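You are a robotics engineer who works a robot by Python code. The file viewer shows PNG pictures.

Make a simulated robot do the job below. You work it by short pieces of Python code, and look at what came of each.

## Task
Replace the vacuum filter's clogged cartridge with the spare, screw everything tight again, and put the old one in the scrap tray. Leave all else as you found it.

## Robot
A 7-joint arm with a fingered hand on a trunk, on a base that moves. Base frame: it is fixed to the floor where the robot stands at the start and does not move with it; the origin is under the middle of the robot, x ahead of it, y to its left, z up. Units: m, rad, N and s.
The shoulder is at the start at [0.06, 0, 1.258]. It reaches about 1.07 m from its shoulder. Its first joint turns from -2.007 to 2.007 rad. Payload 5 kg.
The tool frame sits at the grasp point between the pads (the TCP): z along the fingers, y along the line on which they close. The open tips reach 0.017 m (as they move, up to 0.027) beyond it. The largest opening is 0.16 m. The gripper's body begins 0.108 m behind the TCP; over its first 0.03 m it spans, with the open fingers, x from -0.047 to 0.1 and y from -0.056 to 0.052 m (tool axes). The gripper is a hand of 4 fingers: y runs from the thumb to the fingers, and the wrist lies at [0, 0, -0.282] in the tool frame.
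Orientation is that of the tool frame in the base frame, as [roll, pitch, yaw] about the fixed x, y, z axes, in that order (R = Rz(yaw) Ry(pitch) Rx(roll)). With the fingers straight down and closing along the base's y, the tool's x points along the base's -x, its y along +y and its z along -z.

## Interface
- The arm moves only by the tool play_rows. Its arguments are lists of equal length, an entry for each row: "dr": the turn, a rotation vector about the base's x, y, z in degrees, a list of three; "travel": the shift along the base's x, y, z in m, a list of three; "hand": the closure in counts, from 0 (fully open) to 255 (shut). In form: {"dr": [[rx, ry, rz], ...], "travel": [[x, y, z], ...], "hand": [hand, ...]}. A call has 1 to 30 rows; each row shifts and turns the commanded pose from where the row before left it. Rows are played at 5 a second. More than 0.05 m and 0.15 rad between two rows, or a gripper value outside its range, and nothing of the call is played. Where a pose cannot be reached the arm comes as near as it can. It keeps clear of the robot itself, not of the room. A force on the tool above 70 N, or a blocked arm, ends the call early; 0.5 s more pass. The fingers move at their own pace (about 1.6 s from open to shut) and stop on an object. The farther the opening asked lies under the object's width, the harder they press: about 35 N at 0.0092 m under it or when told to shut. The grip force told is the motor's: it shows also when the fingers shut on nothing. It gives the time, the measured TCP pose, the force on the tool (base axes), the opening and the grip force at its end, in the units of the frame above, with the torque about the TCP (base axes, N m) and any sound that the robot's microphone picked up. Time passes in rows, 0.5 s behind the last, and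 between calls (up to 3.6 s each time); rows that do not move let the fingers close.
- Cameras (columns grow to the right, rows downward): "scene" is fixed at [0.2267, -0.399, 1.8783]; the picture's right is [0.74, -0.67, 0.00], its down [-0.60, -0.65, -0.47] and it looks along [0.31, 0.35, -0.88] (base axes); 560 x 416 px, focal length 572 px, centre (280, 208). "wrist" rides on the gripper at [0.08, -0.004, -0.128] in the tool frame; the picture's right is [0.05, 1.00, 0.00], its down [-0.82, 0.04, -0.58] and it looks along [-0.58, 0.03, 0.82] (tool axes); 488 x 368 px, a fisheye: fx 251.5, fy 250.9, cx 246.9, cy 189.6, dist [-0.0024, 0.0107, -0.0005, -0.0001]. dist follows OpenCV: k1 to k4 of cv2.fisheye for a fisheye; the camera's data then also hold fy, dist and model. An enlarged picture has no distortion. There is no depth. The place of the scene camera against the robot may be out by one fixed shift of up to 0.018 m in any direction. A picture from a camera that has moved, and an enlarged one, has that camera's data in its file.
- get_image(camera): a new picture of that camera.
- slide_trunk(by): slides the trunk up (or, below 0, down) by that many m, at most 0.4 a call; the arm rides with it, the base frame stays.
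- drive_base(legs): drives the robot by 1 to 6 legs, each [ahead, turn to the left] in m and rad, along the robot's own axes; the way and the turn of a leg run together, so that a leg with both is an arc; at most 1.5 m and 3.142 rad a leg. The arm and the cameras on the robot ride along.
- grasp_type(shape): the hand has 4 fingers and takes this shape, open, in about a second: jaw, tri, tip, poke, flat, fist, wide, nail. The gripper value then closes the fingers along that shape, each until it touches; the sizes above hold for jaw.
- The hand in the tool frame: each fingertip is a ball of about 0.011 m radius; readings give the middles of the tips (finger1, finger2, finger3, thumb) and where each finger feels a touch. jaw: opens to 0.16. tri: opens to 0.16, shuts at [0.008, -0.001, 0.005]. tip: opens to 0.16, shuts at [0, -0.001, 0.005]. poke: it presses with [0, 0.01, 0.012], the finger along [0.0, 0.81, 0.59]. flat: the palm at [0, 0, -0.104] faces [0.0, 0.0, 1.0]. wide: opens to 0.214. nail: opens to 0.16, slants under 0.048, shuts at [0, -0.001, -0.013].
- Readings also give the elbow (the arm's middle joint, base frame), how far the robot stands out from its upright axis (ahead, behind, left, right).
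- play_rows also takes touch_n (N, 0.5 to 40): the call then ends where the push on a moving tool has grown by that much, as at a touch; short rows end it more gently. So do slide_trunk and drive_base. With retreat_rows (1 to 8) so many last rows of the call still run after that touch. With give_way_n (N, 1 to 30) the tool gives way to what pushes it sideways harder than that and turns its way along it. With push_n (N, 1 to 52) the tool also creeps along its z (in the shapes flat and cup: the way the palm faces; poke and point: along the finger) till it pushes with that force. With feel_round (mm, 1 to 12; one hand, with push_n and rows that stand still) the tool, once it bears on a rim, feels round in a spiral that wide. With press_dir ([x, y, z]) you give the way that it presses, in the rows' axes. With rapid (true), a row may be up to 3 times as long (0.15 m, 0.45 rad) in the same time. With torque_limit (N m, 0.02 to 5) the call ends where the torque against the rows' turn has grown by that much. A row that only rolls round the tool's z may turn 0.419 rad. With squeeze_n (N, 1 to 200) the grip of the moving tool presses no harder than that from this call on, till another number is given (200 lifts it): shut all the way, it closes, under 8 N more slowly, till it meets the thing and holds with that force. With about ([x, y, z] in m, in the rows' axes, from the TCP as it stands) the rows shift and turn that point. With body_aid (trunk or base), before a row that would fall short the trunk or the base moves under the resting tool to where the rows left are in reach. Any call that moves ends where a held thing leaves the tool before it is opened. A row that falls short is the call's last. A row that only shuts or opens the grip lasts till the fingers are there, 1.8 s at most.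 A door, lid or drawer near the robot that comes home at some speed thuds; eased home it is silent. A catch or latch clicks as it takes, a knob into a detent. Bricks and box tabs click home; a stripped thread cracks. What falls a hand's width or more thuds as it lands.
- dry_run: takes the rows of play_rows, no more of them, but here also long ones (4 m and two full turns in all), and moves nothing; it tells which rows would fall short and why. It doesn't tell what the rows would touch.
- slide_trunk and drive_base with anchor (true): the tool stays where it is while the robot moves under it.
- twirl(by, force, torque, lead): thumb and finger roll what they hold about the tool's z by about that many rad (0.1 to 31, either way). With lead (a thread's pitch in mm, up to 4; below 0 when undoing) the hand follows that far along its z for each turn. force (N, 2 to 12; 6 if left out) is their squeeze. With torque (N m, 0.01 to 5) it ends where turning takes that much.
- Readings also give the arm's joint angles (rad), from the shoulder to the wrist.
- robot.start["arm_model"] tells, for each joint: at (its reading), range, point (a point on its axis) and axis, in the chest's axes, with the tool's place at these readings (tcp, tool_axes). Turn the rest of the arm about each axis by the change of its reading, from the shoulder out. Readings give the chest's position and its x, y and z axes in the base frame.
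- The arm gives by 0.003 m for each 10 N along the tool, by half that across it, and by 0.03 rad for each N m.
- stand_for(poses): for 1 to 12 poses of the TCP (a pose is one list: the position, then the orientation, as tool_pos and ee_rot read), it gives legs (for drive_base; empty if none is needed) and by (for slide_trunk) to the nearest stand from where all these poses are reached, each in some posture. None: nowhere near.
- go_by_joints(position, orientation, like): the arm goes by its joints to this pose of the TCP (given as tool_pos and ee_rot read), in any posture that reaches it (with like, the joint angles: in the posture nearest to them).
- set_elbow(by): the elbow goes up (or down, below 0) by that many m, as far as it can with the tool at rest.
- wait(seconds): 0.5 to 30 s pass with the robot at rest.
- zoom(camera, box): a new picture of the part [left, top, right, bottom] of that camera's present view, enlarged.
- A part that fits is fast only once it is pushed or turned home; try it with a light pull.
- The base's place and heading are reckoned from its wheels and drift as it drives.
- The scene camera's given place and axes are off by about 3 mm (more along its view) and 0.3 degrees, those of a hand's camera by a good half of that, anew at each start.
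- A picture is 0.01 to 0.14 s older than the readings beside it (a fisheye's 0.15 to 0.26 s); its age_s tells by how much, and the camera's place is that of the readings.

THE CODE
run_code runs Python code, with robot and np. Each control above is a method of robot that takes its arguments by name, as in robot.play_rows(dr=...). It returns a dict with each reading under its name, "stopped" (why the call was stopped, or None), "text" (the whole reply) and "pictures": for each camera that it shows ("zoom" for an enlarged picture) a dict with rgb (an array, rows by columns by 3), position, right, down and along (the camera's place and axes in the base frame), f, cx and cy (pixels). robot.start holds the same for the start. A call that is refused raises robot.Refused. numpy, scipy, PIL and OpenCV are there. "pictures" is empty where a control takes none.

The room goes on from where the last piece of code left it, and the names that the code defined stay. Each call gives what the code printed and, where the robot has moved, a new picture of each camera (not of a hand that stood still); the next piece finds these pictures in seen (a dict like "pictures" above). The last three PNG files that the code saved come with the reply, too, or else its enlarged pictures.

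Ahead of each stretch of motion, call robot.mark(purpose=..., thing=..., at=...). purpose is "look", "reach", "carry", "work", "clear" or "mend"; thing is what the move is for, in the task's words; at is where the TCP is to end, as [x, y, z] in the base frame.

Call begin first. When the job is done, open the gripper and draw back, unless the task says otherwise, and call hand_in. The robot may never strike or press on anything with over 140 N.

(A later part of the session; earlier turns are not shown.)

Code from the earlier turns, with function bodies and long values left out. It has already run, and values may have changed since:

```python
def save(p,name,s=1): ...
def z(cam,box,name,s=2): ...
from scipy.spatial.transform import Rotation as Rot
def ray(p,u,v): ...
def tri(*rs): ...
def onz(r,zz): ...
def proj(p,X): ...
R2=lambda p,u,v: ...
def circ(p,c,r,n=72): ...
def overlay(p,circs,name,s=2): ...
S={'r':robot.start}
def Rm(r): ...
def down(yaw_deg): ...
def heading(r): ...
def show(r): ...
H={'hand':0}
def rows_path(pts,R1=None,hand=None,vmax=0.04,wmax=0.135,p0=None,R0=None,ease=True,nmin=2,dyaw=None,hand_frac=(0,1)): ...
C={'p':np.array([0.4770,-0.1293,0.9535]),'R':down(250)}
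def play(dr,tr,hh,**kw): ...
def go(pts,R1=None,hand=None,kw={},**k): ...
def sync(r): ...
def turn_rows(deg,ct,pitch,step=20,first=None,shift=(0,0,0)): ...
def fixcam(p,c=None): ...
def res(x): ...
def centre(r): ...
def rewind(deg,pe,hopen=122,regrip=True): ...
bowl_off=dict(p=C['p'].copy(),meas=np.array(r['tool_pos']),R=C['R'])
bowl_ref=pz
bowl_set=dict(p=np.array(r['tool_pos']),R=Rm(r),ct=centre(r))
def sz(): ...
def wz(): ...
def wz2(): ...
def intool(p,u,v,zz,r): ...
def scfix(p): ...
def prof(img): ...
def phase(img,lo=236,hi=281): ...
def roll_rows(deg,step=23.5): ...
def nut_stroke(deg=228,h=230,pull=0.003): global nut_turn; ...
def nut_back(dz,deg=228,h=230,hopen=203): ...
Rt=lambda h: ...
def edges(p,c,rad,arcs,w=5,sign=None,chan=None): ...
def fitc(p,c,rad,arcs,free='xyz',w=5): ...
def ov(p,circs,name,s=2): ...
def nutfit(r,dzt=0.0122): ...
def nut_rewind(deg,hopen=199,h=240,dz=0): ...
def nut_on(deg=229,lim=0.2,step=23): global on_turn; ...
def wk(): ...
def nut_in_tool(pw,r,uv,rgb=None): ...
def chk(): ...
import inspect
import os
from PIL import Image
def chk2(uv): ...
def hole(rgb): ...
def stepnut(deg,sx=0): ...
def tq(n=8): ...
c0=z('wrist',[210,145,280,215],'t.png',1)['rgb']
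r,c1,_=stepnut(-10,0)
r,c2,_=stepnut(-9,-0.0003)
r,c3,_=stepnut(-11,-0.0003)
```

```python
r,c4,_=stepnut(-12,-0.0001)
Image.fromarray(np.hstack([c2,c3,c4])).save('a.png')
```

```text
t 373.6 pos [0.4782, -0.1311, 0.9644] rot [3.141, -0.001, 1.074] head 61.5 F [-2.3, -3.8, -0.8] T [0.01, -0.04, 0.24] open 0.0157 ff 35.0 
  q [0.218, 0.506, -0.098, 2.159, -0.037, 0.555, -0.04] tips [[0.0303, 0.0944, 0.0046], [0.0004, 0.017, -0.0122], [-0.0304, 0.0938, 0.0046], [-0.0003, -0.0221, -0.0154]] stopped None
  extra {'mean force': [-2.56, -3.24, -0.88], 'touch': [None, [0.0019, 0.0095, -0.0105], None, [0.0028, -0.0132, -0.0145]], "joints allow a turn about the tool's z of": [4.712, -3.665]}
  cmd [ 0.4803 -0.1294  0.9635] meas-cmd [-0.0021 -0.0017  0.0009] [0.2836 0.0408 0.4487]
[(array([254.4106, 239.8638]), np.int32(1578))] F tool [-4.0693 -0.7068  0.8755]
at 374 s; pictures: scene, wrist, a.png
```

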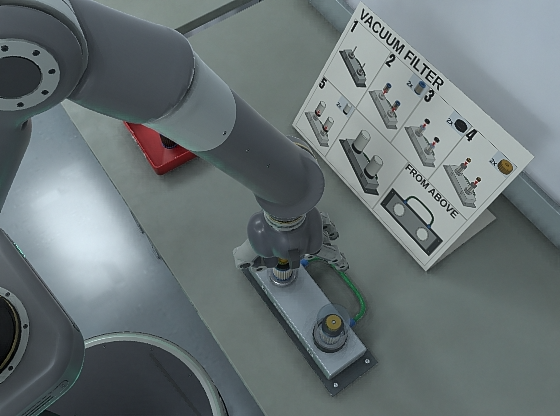

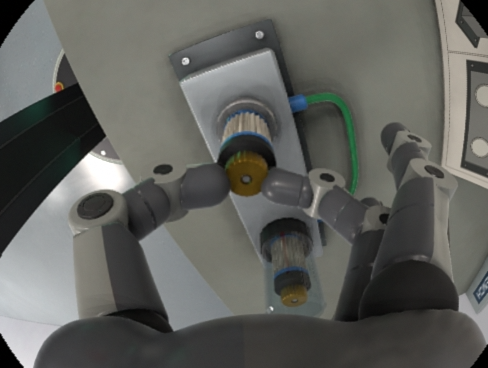

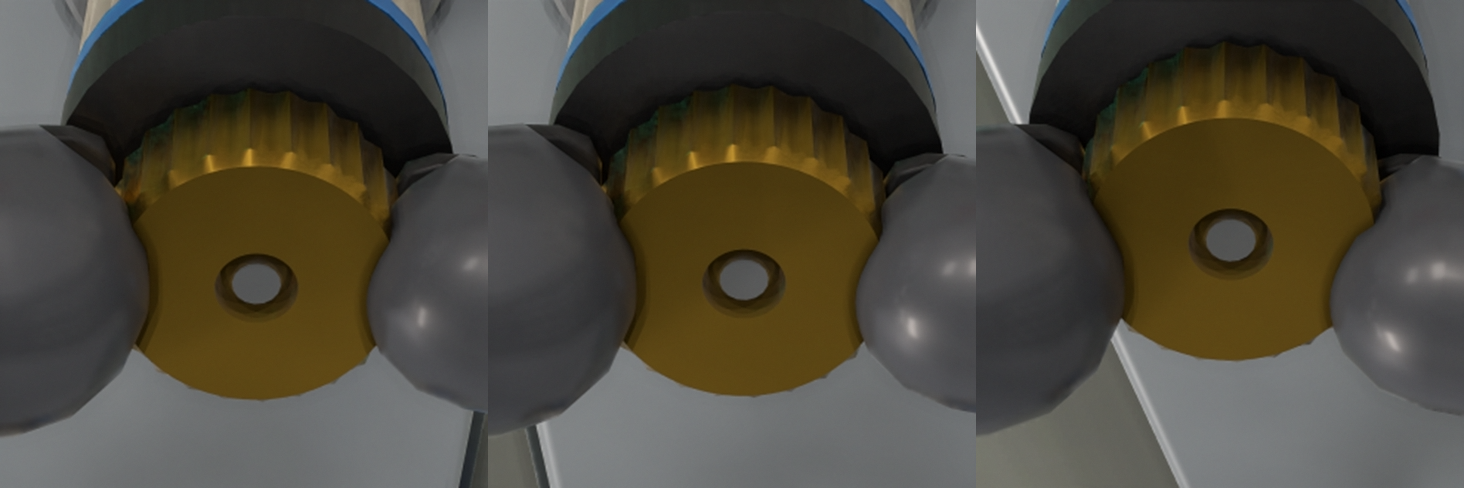

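```python
os.remove('a.png')
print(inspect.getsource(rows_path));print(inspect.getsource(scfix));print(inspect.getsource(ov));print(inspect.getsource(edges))
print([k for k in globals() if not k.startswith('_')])
```

```text
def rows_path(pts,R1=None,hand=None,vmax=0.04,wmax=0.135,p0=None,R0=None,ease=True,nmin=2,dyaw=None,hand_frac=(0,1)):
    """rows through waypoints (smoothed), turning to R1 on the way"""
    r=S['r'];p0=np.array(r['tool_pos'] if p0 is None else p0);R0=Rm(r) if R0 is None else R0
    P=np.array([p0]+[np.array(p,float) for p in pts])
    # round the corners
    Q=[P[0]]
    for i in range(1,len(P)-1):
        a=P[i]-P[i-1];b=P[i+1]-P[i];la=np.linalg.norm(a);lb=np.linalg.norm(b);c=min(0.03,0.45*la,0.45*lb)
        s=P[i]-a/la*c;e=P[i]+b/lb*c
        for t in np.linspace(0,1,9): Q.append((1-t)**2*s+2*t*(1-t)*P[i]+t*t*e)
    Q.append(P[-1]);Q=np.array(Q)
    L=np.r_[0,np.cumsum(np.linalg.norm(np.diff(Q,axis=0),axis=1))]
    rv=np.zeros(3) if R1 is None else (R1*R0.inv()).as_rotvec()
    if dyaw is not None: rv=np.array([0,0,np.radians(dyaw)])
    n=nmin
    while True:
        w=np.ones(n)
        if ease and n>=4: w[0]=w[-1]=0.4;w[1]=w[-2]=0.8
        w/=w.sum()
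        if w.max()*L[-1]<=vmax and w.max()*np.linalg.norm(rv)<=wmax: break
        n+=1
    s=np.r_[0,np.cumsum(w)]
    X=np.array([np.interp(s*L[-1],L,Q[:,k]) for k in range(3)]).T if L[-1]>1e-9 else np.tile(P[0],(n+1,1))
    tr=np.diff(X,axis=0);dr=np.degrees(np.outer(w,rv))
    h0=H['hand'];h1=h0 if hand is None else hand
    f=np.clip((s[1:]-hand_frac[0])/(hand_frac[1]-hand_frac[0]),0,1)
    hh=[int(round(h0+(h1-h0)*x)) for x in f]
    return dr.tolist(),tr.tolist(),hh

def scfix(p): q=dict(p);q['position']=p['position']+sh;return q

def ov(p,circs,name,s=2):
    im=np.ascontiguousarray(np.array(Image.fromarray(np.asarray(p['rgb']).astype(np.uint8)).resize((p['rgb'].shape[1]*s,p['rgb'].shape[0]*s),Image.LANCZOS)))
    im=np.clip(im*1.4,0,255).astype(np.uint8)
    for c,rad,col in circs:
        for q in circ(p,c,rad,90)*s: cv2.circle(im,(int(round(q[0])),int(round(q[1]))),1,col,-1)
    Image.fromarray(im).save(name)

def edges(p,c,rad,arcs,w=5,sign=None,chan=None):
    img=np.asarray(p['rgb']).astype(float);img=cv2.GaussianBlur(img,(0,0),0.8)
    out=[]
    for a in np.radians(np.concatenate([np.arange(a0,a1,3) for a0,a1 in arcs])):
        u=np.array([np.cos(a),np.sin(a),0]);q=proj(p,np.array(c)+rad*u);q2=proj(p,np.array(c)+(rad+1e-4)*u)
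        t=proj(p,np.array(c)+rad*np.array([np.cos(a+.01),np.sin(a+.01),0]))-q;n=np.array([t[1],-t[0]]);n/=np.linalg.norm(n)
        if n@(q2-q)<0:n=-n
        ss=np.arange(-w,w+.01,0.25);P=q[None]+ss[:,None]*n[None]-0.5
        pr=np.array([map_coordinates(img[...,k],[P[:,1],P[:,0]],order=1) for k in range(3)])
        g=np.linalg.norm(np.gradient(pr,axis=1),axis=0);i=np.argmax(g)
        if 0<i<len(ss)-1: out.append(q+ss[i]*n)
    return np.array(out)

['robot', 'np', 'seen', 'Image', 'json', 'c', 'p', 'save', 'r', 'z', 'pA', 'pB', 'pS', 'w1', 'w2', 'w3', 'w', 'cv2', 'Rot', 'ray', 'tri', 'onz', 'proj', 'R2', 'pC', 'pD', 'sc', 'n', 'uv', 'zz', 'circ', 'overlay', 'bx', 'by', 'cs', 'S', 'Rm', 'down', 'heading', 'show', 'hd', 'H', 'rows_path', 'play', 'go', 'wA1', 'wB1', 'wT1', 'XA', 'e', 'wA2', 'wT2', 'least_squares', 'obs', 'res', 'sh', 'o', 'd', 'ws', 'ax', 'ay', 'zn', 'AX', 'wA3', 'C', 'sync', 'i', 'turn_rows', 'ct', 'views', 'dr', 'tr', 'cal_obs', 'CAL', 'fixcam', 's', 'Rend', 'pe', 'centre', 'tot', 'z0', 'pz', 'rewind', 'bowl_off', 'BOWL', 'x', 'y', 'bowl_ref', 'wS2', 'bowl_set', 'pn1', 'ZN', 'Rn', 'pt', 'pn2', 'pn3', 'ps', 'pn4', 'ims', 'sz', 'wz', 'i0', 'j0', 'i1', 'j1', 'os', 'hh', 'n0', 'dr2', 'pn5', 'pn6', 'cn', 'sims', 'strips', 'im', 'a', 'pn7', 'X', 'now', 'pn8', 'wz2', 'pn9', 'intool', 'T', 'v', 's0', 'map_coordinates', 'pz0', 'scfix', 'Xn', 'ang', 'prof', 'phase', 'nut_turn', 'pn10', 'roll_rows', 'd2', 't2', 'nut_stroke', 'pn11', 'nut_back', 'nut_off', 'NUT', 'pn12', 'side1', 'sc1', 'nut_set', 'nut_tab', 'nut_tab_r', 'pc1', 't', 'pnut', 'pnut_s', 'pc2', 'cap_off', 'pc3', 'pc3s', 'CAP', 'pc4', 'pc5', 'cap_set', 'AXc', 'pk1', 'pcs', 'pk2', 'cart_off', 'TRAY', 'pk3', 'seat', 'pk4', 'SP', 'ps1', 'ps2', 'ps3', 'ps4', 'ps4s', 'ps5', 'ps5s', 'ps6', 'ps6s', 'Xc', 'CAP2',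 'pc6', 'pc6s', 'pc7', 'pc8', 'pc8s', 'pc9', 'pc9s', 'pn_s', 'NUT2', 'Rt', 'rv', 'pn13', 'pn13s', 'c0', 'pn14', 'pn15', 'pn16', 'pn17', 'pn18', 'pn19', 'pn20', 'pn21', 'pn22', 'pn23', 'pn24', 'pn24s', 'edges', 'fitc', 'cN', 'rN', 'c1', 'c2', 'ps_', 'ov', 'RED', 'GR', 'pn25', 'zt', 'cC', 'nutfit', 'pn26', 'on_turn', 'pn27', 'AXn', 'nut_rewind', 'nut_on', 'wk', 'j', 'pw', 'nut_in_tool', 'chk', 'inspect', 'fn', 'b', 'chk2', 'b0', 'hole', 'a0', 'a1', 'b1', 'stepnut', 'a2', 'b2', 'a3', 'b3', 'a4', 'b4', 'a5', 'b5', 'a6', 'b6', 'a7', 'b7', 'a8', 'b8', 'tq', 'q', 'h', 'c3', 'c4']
at 374 s; pictures: none, as the robot has not moved
```

```python
robot.mark(purpose='clear',thing='brass nut',at=[0.479,-0.129,1.01])
r=play([[0,0,0]]*3,[[0,0,0],[0,0,0.018],[0,0,0.03]],[204]*3)
robot.mark(purpose='reach',thing='clear bowl',at=[0.6152,0.0101,0.9117])
r=go([[0.50,-0.105,1.025],[0.6152,0.0101,1.0]],R1=down(180))
r=robot.grasp_type(shape='jaw');H['hand']=0;show(r)
pb1=z('wrist',[150,60,350,260],'a.png',1)
pbs=robot.get_image(camera='scene')['pictures']['scene']
print(proj(scfix(pbs),np.array([0.616,0.009,0.9])))
```

```text
t 377.1 pos [0.4803, -0.129, 1.0092] rot [3.141, 0.008, 1.068] head 61.2 F [-0.4, 0.0, -0.4] T [0.03, 0.02, 0.02] open 0.0326 ff 0.0 
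  q [0.185, 0.403, -0.126, 2.147, -0.099, 0.693, -0.04] tips [[0.0302, 0.1253, -0.0152], [0.0002, 0.027, -0.0116], [-0.03, 0.125, -0.0151], [-0.0001, -0.0301, -0.0143]] stopped None
  extra {"joints allow a turn about the tool's z of": [4.887, -3.665]}
  cmd [ 0.4803 -0.1294  1.0115] meas-cmd [-0.      0.0004 -0.0023] [-0.1679  0.2888  0.1041]
17 rows
t 380.9 pos [0.6161, 0.0107, 1.0003] rot [-3.138, -0.003, 3.14] head 179.9 F [0.1, 0.2, 0.5] T [-0.02, -0.03, 0.02] open 0.0326 ff 0.1 
  q [0.25, 0.663, 0.349, 1.761, -0.548, 0.902, -1.553] tips [[0.0302, 0.1253, -0.0152], [0.0002, 0.027, -0.0116], [-0.03, 0.125, -0.0151], [-0.0001, -0.0301, -0.0143]] stopped None
  extra {"joints allow a turn about the tool's z of": [6.283, -1.745]}
  cmd [0.6152 0.0101 1.    ] meas-cmd [0.0009 0.0006 0.0003] [-0.2057  0.1721 -0.0909]
t 381.8 pos [0.6159, 0.0105, 1.0002] rot [-3.138, -0.003, 3.139] head 179.9 F [0.1, -0.1, 0.2] T [0.0, 0.0, 0.0] open 0.1593 ff 0.1 
  q [0.25, 0.663, 0.349, 1.763, -0.548, 0.902, -1.552] tips [[0.0298, 0.0913, 0.0061], [0.0001, 0.0889, 0.0067], [-0.0302, 0.0918, 0.0056], [0.0006, -0.089, 0.0055]] stopped None
[287.6323 179.5847]
at 382 s; pictures: scene, wrist, a.png
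```

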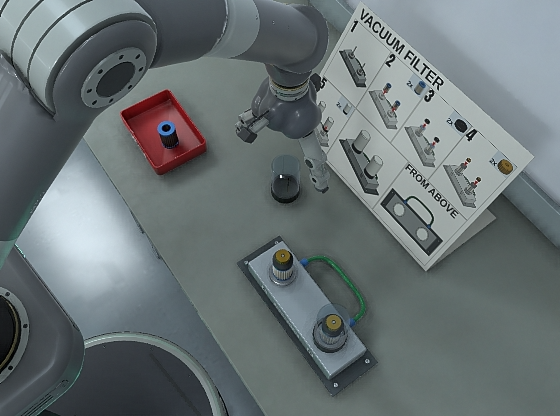

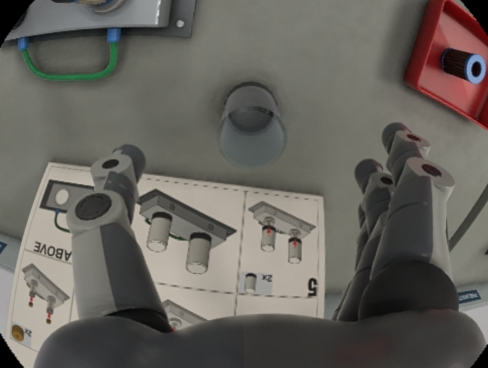

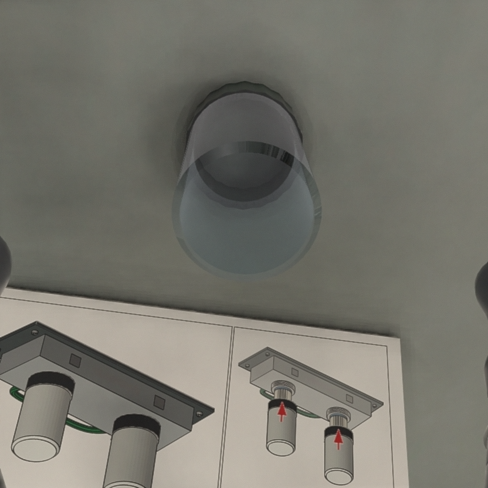

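```python
p=fixcam(pb1)
c=fitc(p,[0.616,0.009,0.950],0.027,[(-80,80)],'xy',6);print(c)
c=fitc(p,[0.616,0.009,0.950],0.027,[(-110,110)],'xyz',6);print(c)
ov(p,[(np.array([0.616,0.009,0.950]),0.027,(255,0,0)),(np.array([0.616,0.009,0.850]),0.030,(0,255,0))],'a.png',2)
_=z('scene',[255,235,365,365],'b.png',2)
```

```text
(array([0.6161, 0.0085, 0.95  ]), 0.027, 0.413, 36)
(array([0.61  , 0.0093, 0.9584]), 0.027, 0.336, 56)
at 382 s; pictures: a.png, b.png
```

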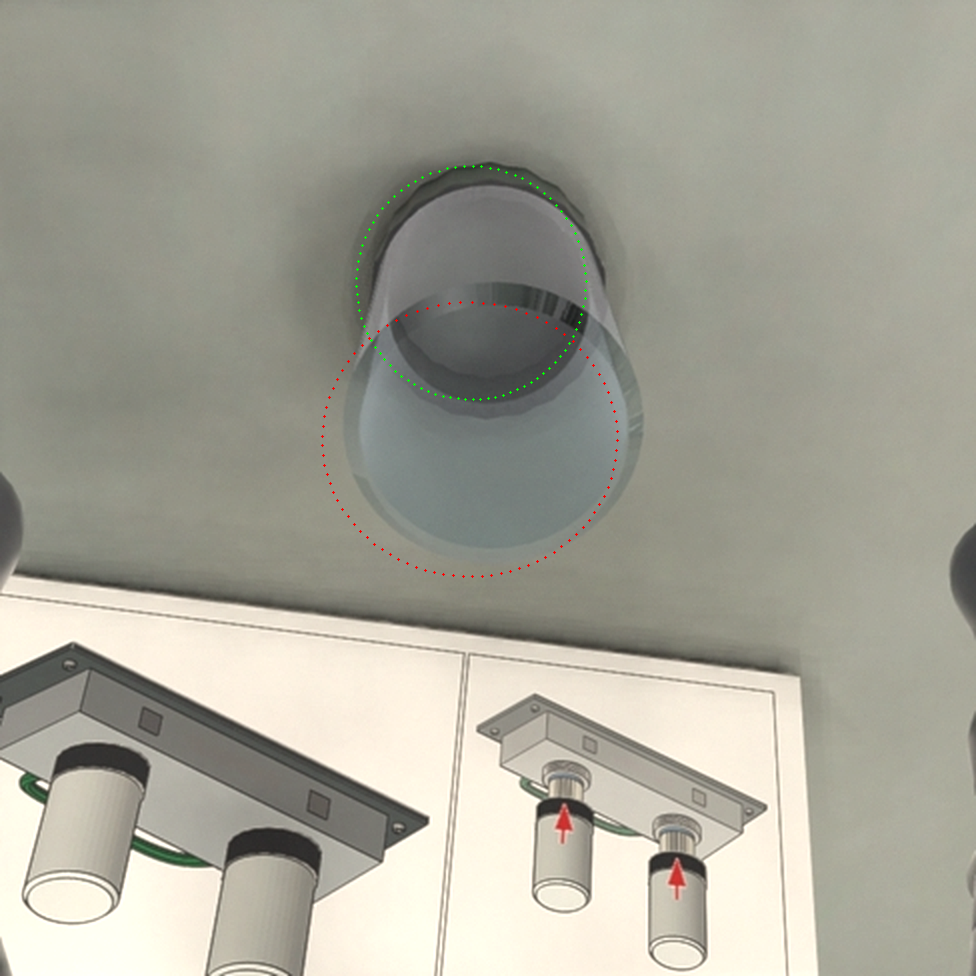

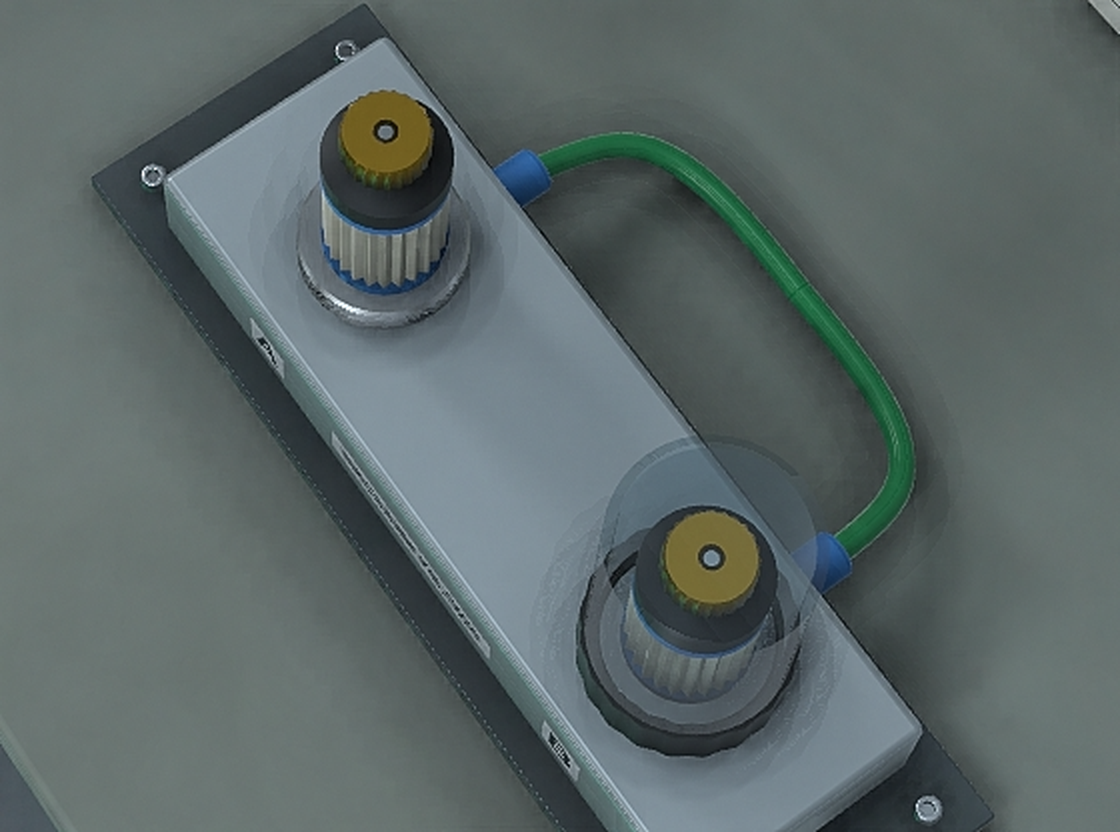

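```python
for g in ([0.613,0.0133,0.951],):
    print(fitc(p,g,0.027,[(60,300)],'xy',4));print(fitc(p,g,0.027,[(0,360)],'xyz',4))
print(fitc(p,[0.615,0.0135,0.851],0.030,[(110,250)],'xy',4))
pbz=z('scene',[262,148,312,212],'b.png',1);q=scfix(pbz)
print(fitc(q,[0.615,0.012,0.851],0.030,[(150,300)],'xy',8))
ov(q,[(np.array([0.615,0.0133,0.951]),0.027,(255,0,0)),(np.array([0.615,0.0133,0.851]),0.030,(0,255,0))],'b.png',2)
ov(p,[(np.array([0.614,0.0133,0.951]),0.027,(255,0,0)),(np.array([0.614,0.0133,0.851]),0.030,(0,255,0))],'a.png',2)
print(bowl_set if not isinstance(bowl_set,dict) else bowl_set.get('text',bowl_set.keys()))
```

```text
(array([0.6122, 0.0131, 0.951 ]), 0.027, 0.061, 80)
(array([0.6121, 0.0131, 0.9514]), 0.027, 0.065, 119)
(array([0.615, 0.013, 0.851]), 0.03, 0.25, 45)
(array([0.6152, 0.0139, 0.851 ]), 0.03, 0.186, 48)
dict_keys(['p', 'R', 'ct'])
at 382 s; pictures: b.png, a.png
```

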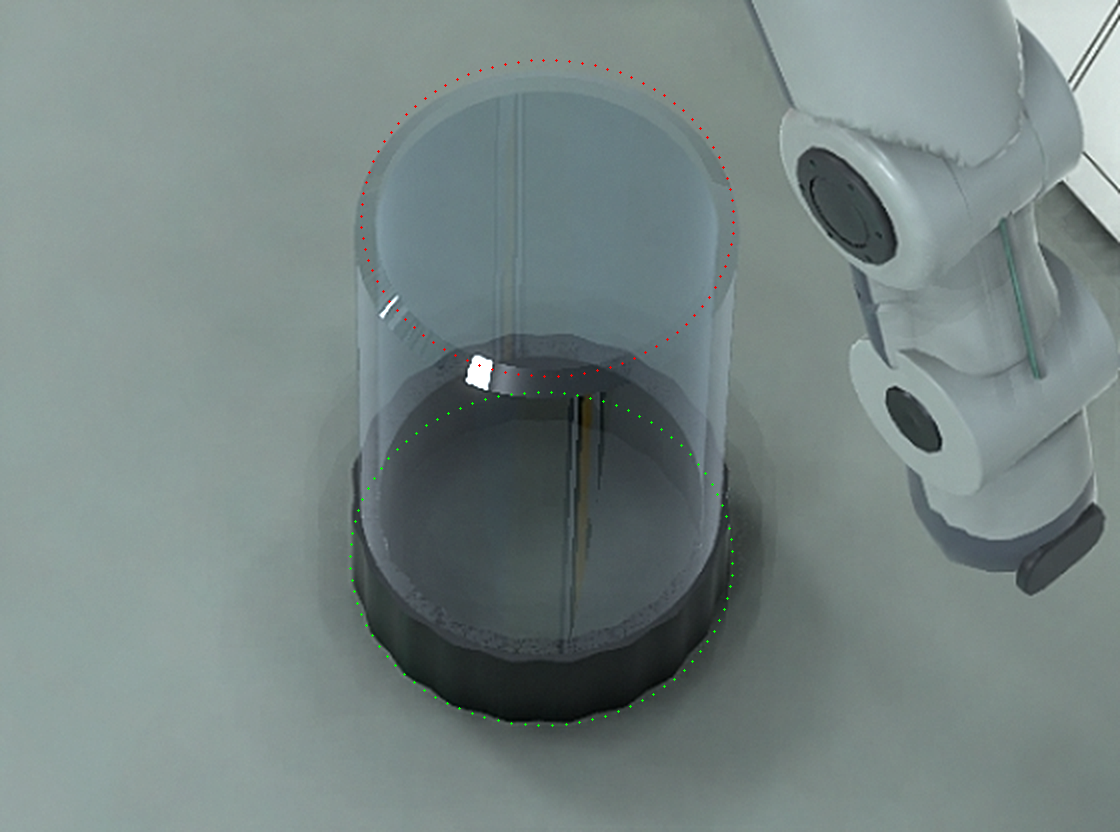

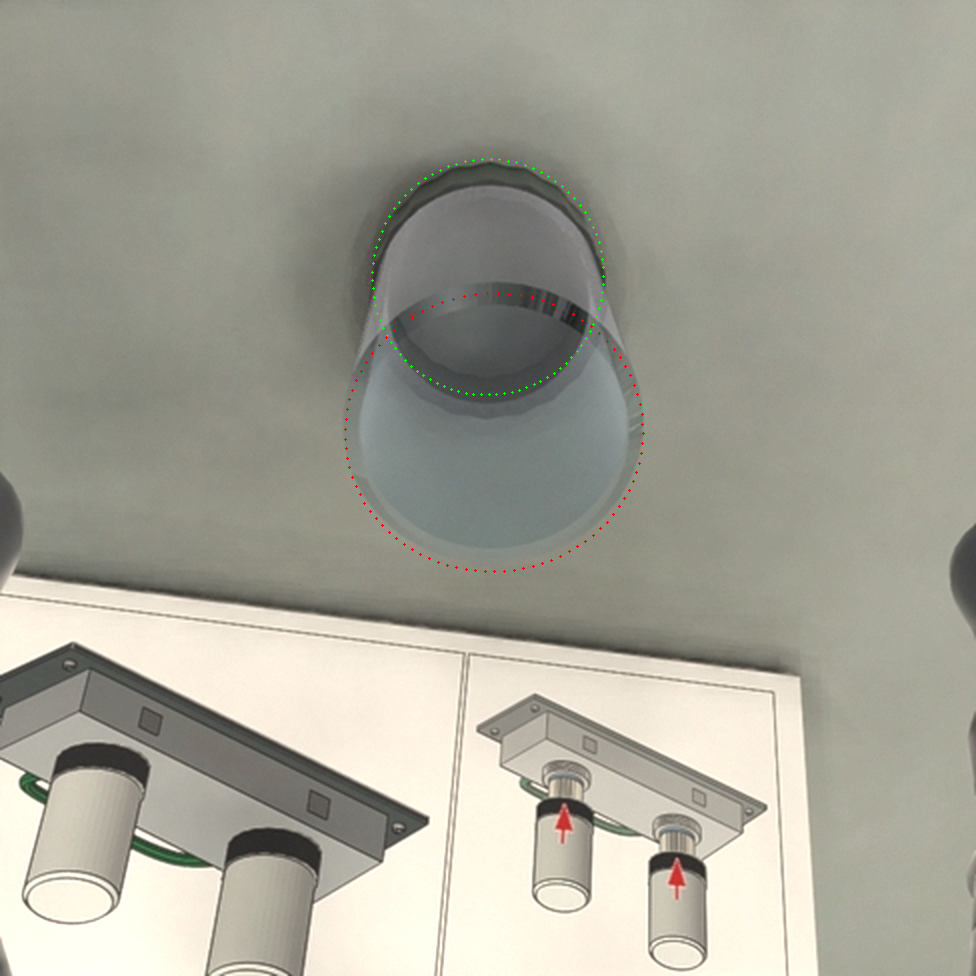

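```python
os.remove('a.png');os.remove('b.png')
robot.mark(purpose='reach',thing='clear bowl',at=[0.6147,0.0140,0.9117])
dr,tr,hh=rows_path([[0.6147,0.0140,0.9117]],hand=120,p0=C['p'],R0=C['R'],vmax=0.028)
r=play(dr+[[0,0,0]]*6,tr+[[0,0,0]]*6,hh+[150]+[255]*5,squeeze_n=200)
print(centre(r))
pb2=z('wrist',[150,90,350,290],'a.png',1)
```

```text
t 386.2 pos [0.6149, 0.0154, 0.9131] rot [-3.138, -0.003, 3.139] head 179.9 F [0.0, 0.6, 1.2] T [0.04, 0.02, -0.01] open 0.0417 ff 0.1 
  q [0.202, 0.82, 0.297, 1.758, -0.565, 0.726, -1.442] tips [[0.0304, 0.0161, 0.007], [-0.0005, 0.0374, 0.0071], [-0.0309, 0.0246, 0.0072], [-0.0001, -0.041, 0.0057]] stopped None
  extra {'mean force': [0.13, 0.0, 0.2], 'touch': [[0.0222, 0.0121, 0.0071], None, [-0.0221, 0.0199, 0.0078], [0.0007, -0.0298, 0.0046]], "joints allow a turn about the tool's z of": [5.934, -1.92]}
  cmd [0.6147 0.014  0.9117] meas-cmd [0.0002 0.0014 0.0014] [-0.2056  0.1722 -0.1482]
[-0.003   0.0008  0.    ]
at 386 s; pictures: scene, wrist, a.png
```

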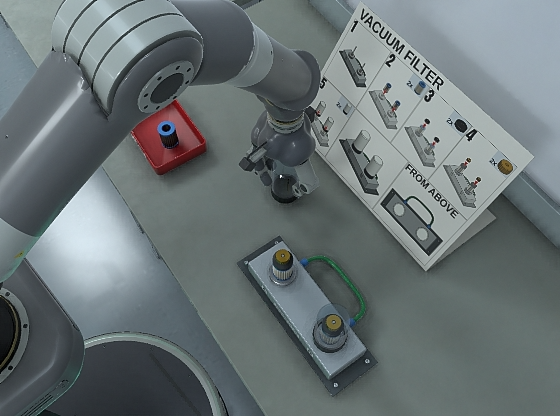

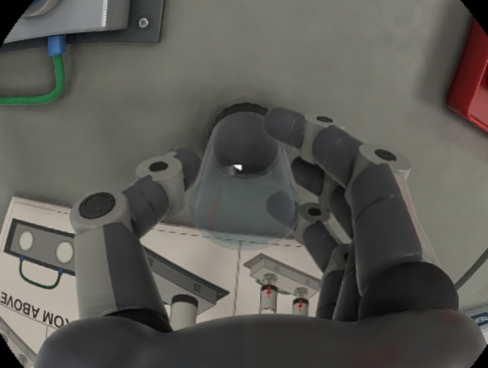

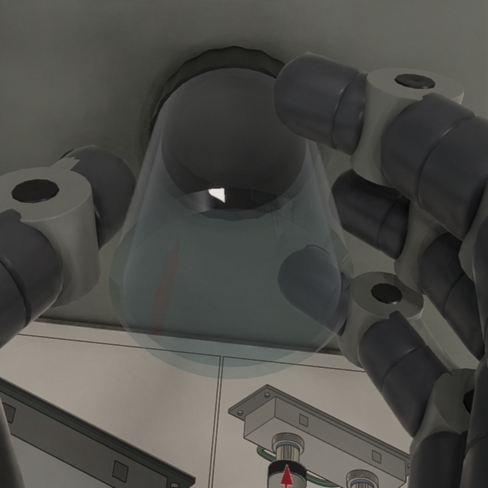

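```python
r=play([[0,0,0]]*4,[[0,0,0]]*4,[255]*4)
print(centre(r))
pb2=z('wrist',[150,90,350,290],'a.png',1)
print(type(bowl_ref), bowl_set, bowl_off)
if isinstance(bowl_ref,dict) and 'rgb' in bowl_ref: Image.fromarray(bowl_ref['rgb']).save('b.png')
```

```text
t 387.3 pos [0.615, 0.0152, 0.913] rot [-3.14, -0.003, 3.139] head 179.9 F [0.5, -0.6, -0.5] T [0.03, -0.05, 0.02] open 0.0392 ff 24.0 
  q [0.202, 0.82, 0.297, 1.758, -0.565, 0.726, -1.442] tips [[0.0297, 0.0117, 0.0066], [0.0001, 0.0339, 0.0063], [-0.0303, 0.0222, 0.0064], [0.0, -0.0384, 0.004]] stopped None
  extra {'mean force': [-0.06, -0.05, 0.41], 'touch': [[0.023, 0.0089, 0.0075], [-0.0003, 0.0257, 0.0064], [-0.0239, 0.0185, 0.0064], [0.0, -0.0298, 0.0041]], "joints allow a turn about the tool's z of": [5.934, -1.92]}
  cmd [0.6147 0.014  0.9117] meas-cmd [0.0003 0.0012 0.0013] [-0.091   0.172  -0.1484]
[-0.0036 -0.0019  0.    ]
<class 'dict'> {'p': array([0.6152, 0.0101, 0.9117]), 'R': Rotation.from_matrix(array([[-1.    , -0.0056,  0.003 ],
                            [-0.0056,  1.    ,  0.0046],
                            [-0.003 ,  0.0046, -1.    ]])), 'ct': array([-0.0011, -0.0019,  0.    ])} {'p': array([ 0.4784, -0.128 ,  0.9613]), 'meas': array([ 0.4792, -0.1279,  0.9599]), 'R': Rotation.from_matrix(array([[-0.1392, -0.9903,  0.    ],
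                            [-0.9903,  0.1392,  0.    ],
                            [-0.    ,  0.    , -1.    ]]))}
at 387 s; pictures: scene, wrist, a.png, b.png
```

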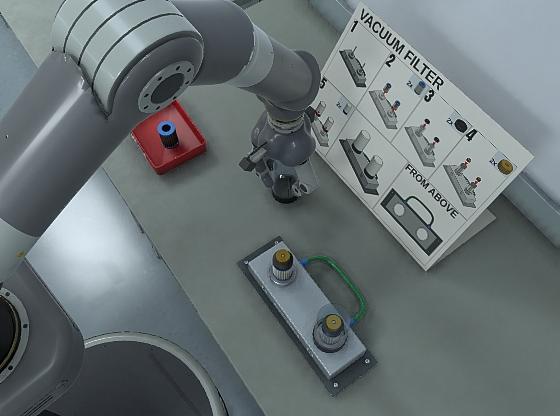

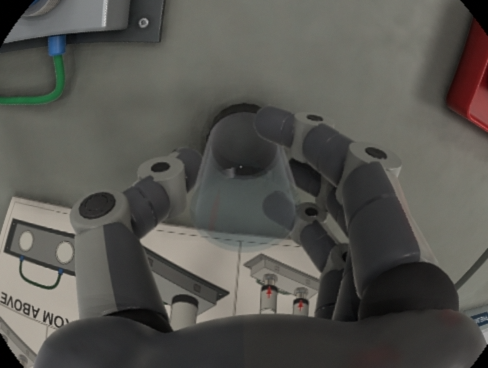

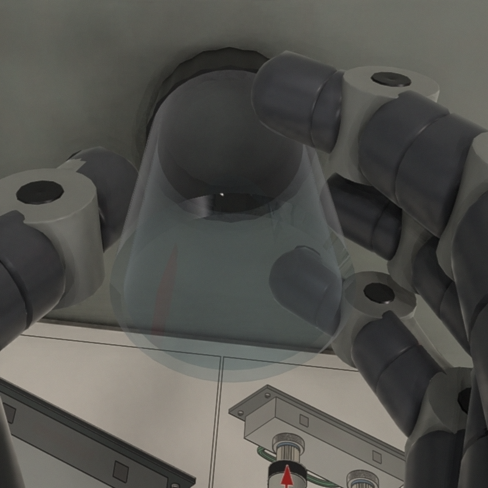

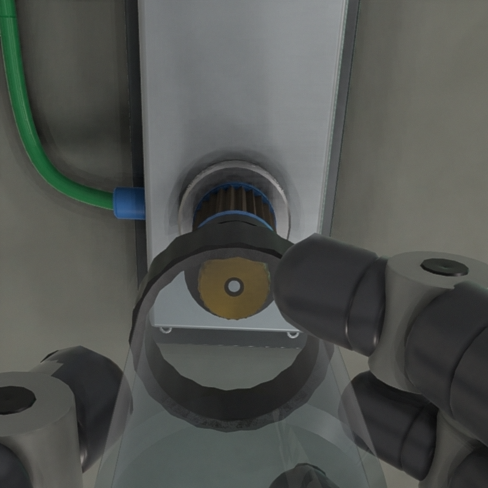

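```python
os.remove('b.png')
ct=np.array([-0.0036,-0.0019,0]);R262=down(262)
tgt=np.array([0.4790,-0.1275,1.055])-R262.apply(ct);print(tgt)
robot.mark(purpose='carry',thing='clear bowl',at=[float(tgt[0]),float(tgt[1]),0.959])
r=go([[0.6147,0.014,0.975],[0.555,-0.05,1.06],tgt],R1=R262,vmax=0.03)
print(centre(r))
pb3=z('wrist',[170,70,320,220],'a.png',2)
pb3s=z('scene',[250,215,320,295],'b.png',1)
```

```text
[ 0.4766 -0.1308  1.055 ]
13 rows
t 390.5 pos [0.4757, -0.131, 1.0529] rot [3.14, 0.0, -1.714] head -98.2 F [0.3, 0.8, -0.9] T [-0.02, -0.01, 0.03] open 0.0384 ff 35.7 
  q [1.18, 0.52, 1.025, 2.14, -0.876, 0.953, -3.014] tips [[0.0297, 0.0117, 0.0066], [0.0001, 0.0339, 0.0063], [-0.0303, 0.0222, 0.0064], [0.0, -0.0384, 0.004]] stopped None
  extra {'touch': [[0.023, 0.009, 0.0066], [-0.0002, 0.0269, 0.0061], [-0.0245, 0.0185, 0.0062], [-0.0002, -0.03, 0.0038]], "joints allow a turn about the tool's z of": [6.283, -0.175]}
  cmd [ 0.4766 -0.1308  1.055 ] meas-cmd [-0.0009 -0.0002 -0.0021] [ 0.0129  0.0903 -0.205 ]
[-0.0036 -0.0019  0.    ]
at 391 s; pictures: scene, wrist, a.png, b.png
```

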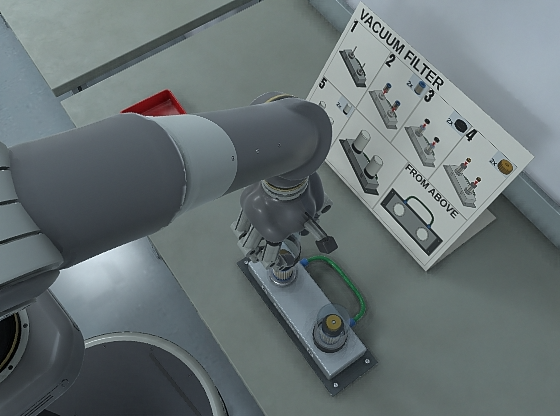

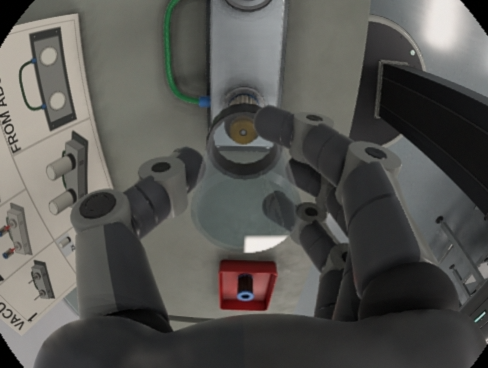

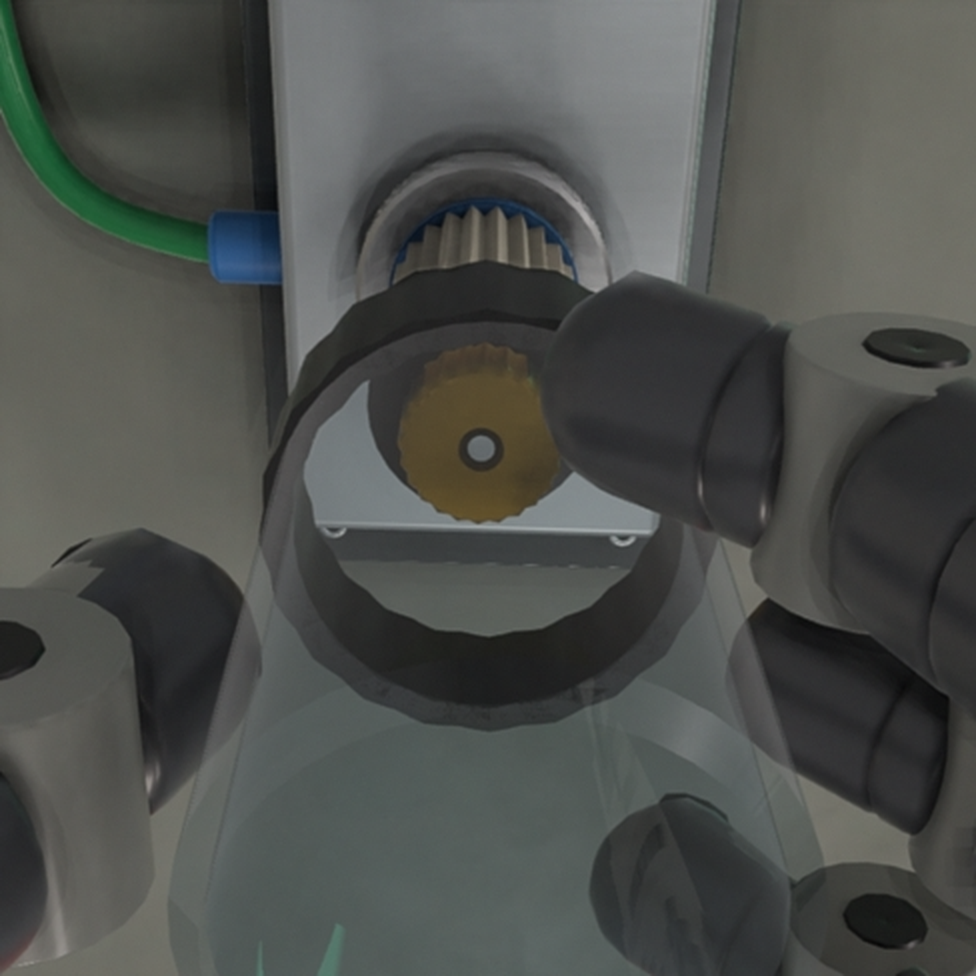

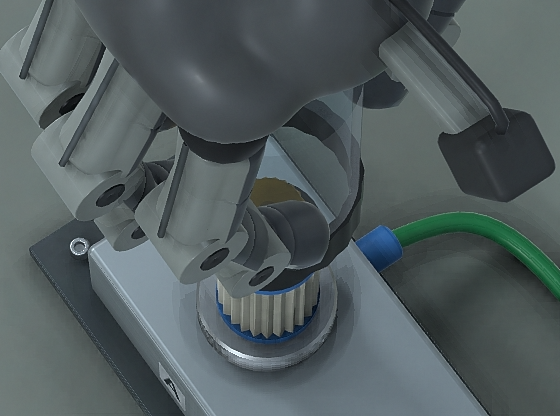

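```python
p=fixcam(pb3);r=S['r'];P=np.array(r['tool_pos'])
stud=onz(ray(p,481/2,448/2),0.976);print('stud',stud)
zb=P[2]-0.063
# neck top, outer edge
for rad in (0.0235,):
    print('neck',fitc(p,[0.4785,-0.1275,0.902],rad,[(200,325)],'xyr',5))
c0=P+Rm(r).apply(ct);c0[2]=zb;print('expected',c0)
# collar's inner bottom edge (far side visible) and inner top edge (near side)
def circ3(pts,zz):
    X=np.array([onz(ray(p,u/2,v/2),zz)[:2] for u,v in pts]);A=np.c_[2*X,np.ones(len(X))];s=np.linalg.lstsq(A,(X**2).sum(1),rcond=None)[0]
    return s[:2],np.sqrt(s[2]+s[0]**2+s[1]**2)
print('inner bottom',circ3([(304,465),(313,520),(340,570),(385,610),(440,631),(490,636),(540,628),(595,604),(632,565),(657,520)],zb))
print('outer bottom',circ3([(265,480),(280,420),(300,372),(335,320),(390,285),(440,268),(485,261),(530,268),(578,285)],zb))
print('outer top',circ3([(262,530),(272,595),(310,660),(365,700),(430,724),(490,730),(550,722),(610,695),(660,655),(700,595),(718,545)],zb+0.016))
pb3w=z('wrist',[170,130,320,280],'b.png',2);pw_=fixcam(pb3w)
print('top',fitc(pw_,[c0[0],c0[1],zb+0.097],0.0275,[(0,360)],'xyz',6))
ov(pw_,[(np.r_[c0[:2],zb+0.097],0.0275,(255,0,0)),(np.r_[c0[:2],zb+0.016],0.030,(0,255,0))],'b.png',2)
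ov(p,[(np.r_[c0[:2],zb],0.030,(255,0,0)),(np.r_[c0[:2],zb+0.016],0.030,(0,255,0)),(np.array([0.4785,-0.1275,0.902]),0.0235,(255,255,0))],'a.png',2)
```

```text
stud [ 0.4791 -0.1272  0.976 ]
neck (array([ 0.4799, -0.124 ,  0.902 ]), np.float64(0.02593403359817624), 0.14, 39)
expected [ 0.4781 -0.1277  0.9899]
inner bottom (array([ 0.4784, -0.1283]), np.float64(0.025071349729230114))
outer bottom (array([ 0.4779, -0.1269]), np.float64(0.030474167385269972))
outer top (array([ 0.4782, -0.1268]), np.float64(0.029762745747640103))
top (array([ 0.478 , -0.1274,  1.0866]), 0.0275, 0.164, 90)
at 391 s; pictures: b.png, a.png
```

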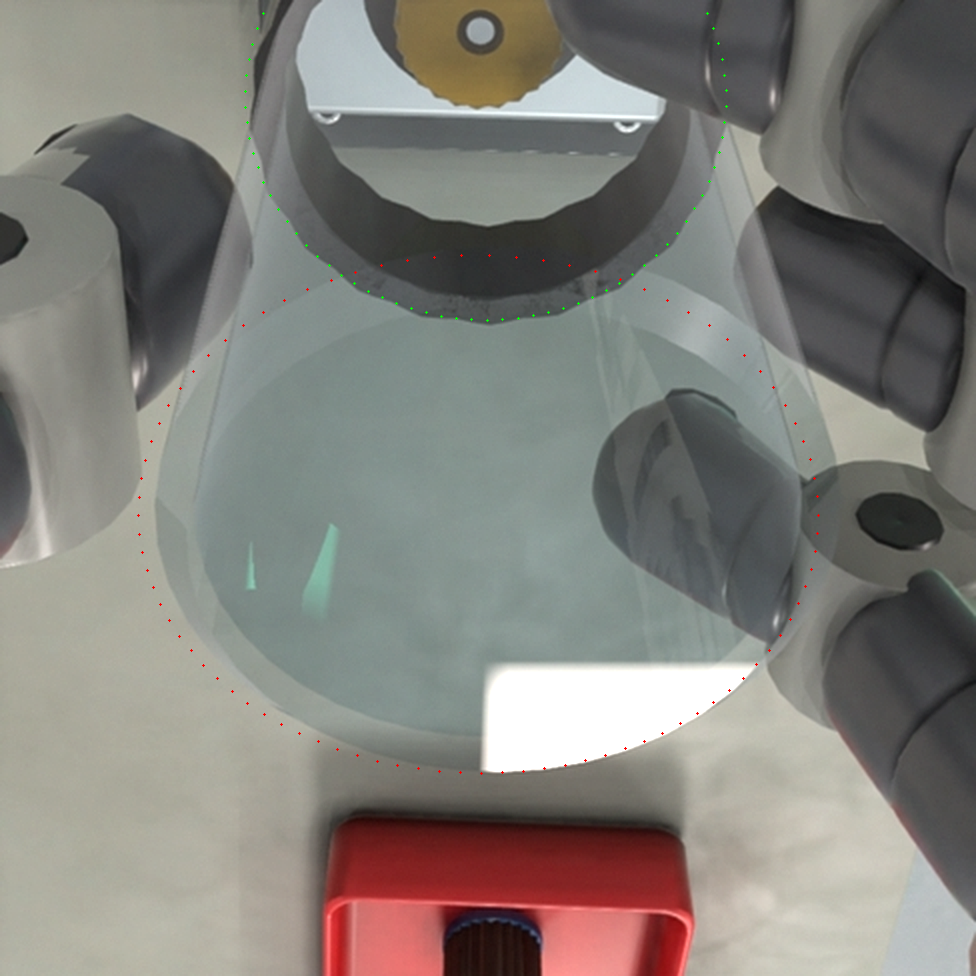

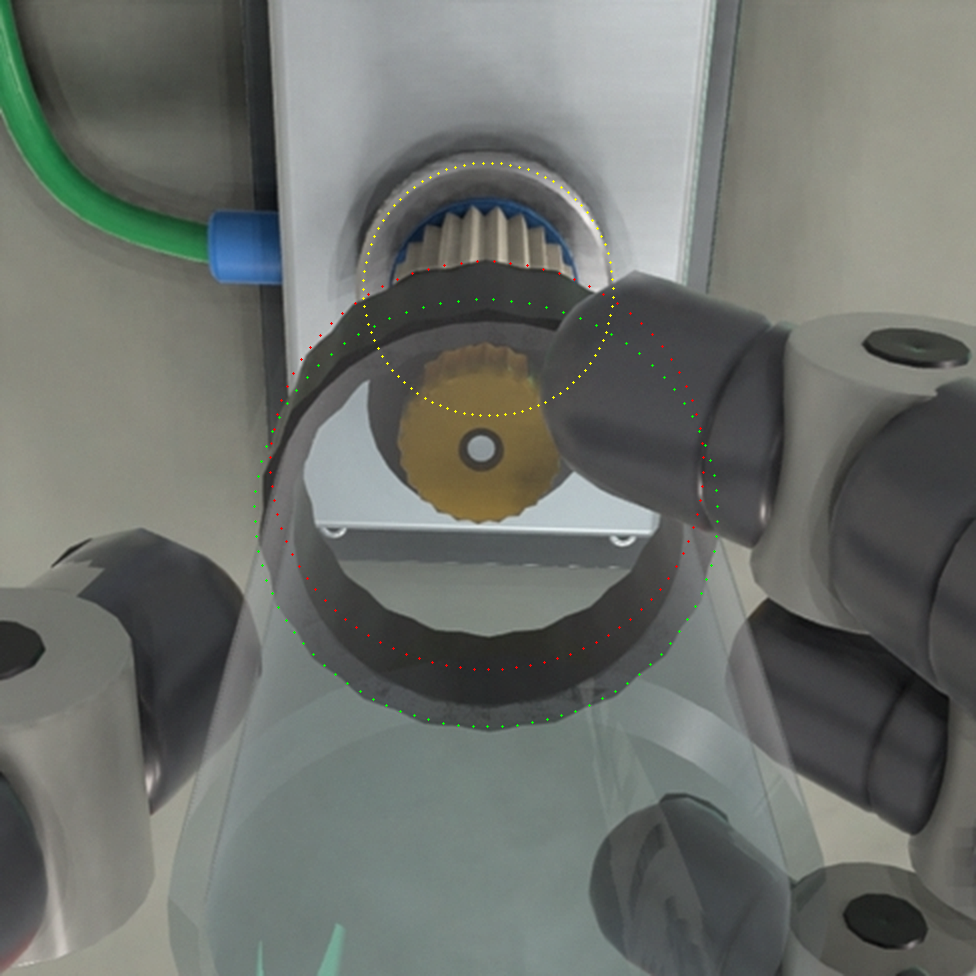

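```python
os.remove('b.png')
R1=Rot.from_rotvec(np.radians([0,0.7,0]))*C['R']
r=go([[C['p'][0]+0.0012,C['p'][1],0.973]],R1=R1,vmax=0.02,kw=dict(touch_n=8))
pb4=z('wrist',[170,70,320,220],'a.png',2)
pb4s=z('scene',[255,240,315,305],'b.png',2)
```

```text
6 rows
t 394.3 pos [0.4775, -0.131, 0.9721] rot [3.133, -0.005, -1.713] head -98.1 F [-0.2, -0.2, -0.8] T [0.02, -0.03, 0.02] open 0.038 ff 35.2 
  q [1.014, 0.667, 0.833, 2.152, -1.03, 0.799, -2.812] tips [[0.0297, 0.0117, 0.0066], [0.0001, 0.0339, 0.0063], [-0.0303, 0.0222, 0.0064], [0.0, -0.0384, 0.004]] stopped None
  extra {'touch': [[0.024, 0.0091, 0.0069], [0.0002, 0.027, 0.0062], [-0.0237, 0.0178, 0.0059], [0.0005, -0.0291, 0.0037]], "joints allow a turn about the tool's z of": [6.283, -0.175]}
  cmd [ 0.4778 -0.1308  0.973 ] meas-cmd [-0.0003 -0.0002 -0.0009] [-0.2154 -0.1723 -0.1476]
at 394 s; pictures: scene, wrist, a.png, b.png
```

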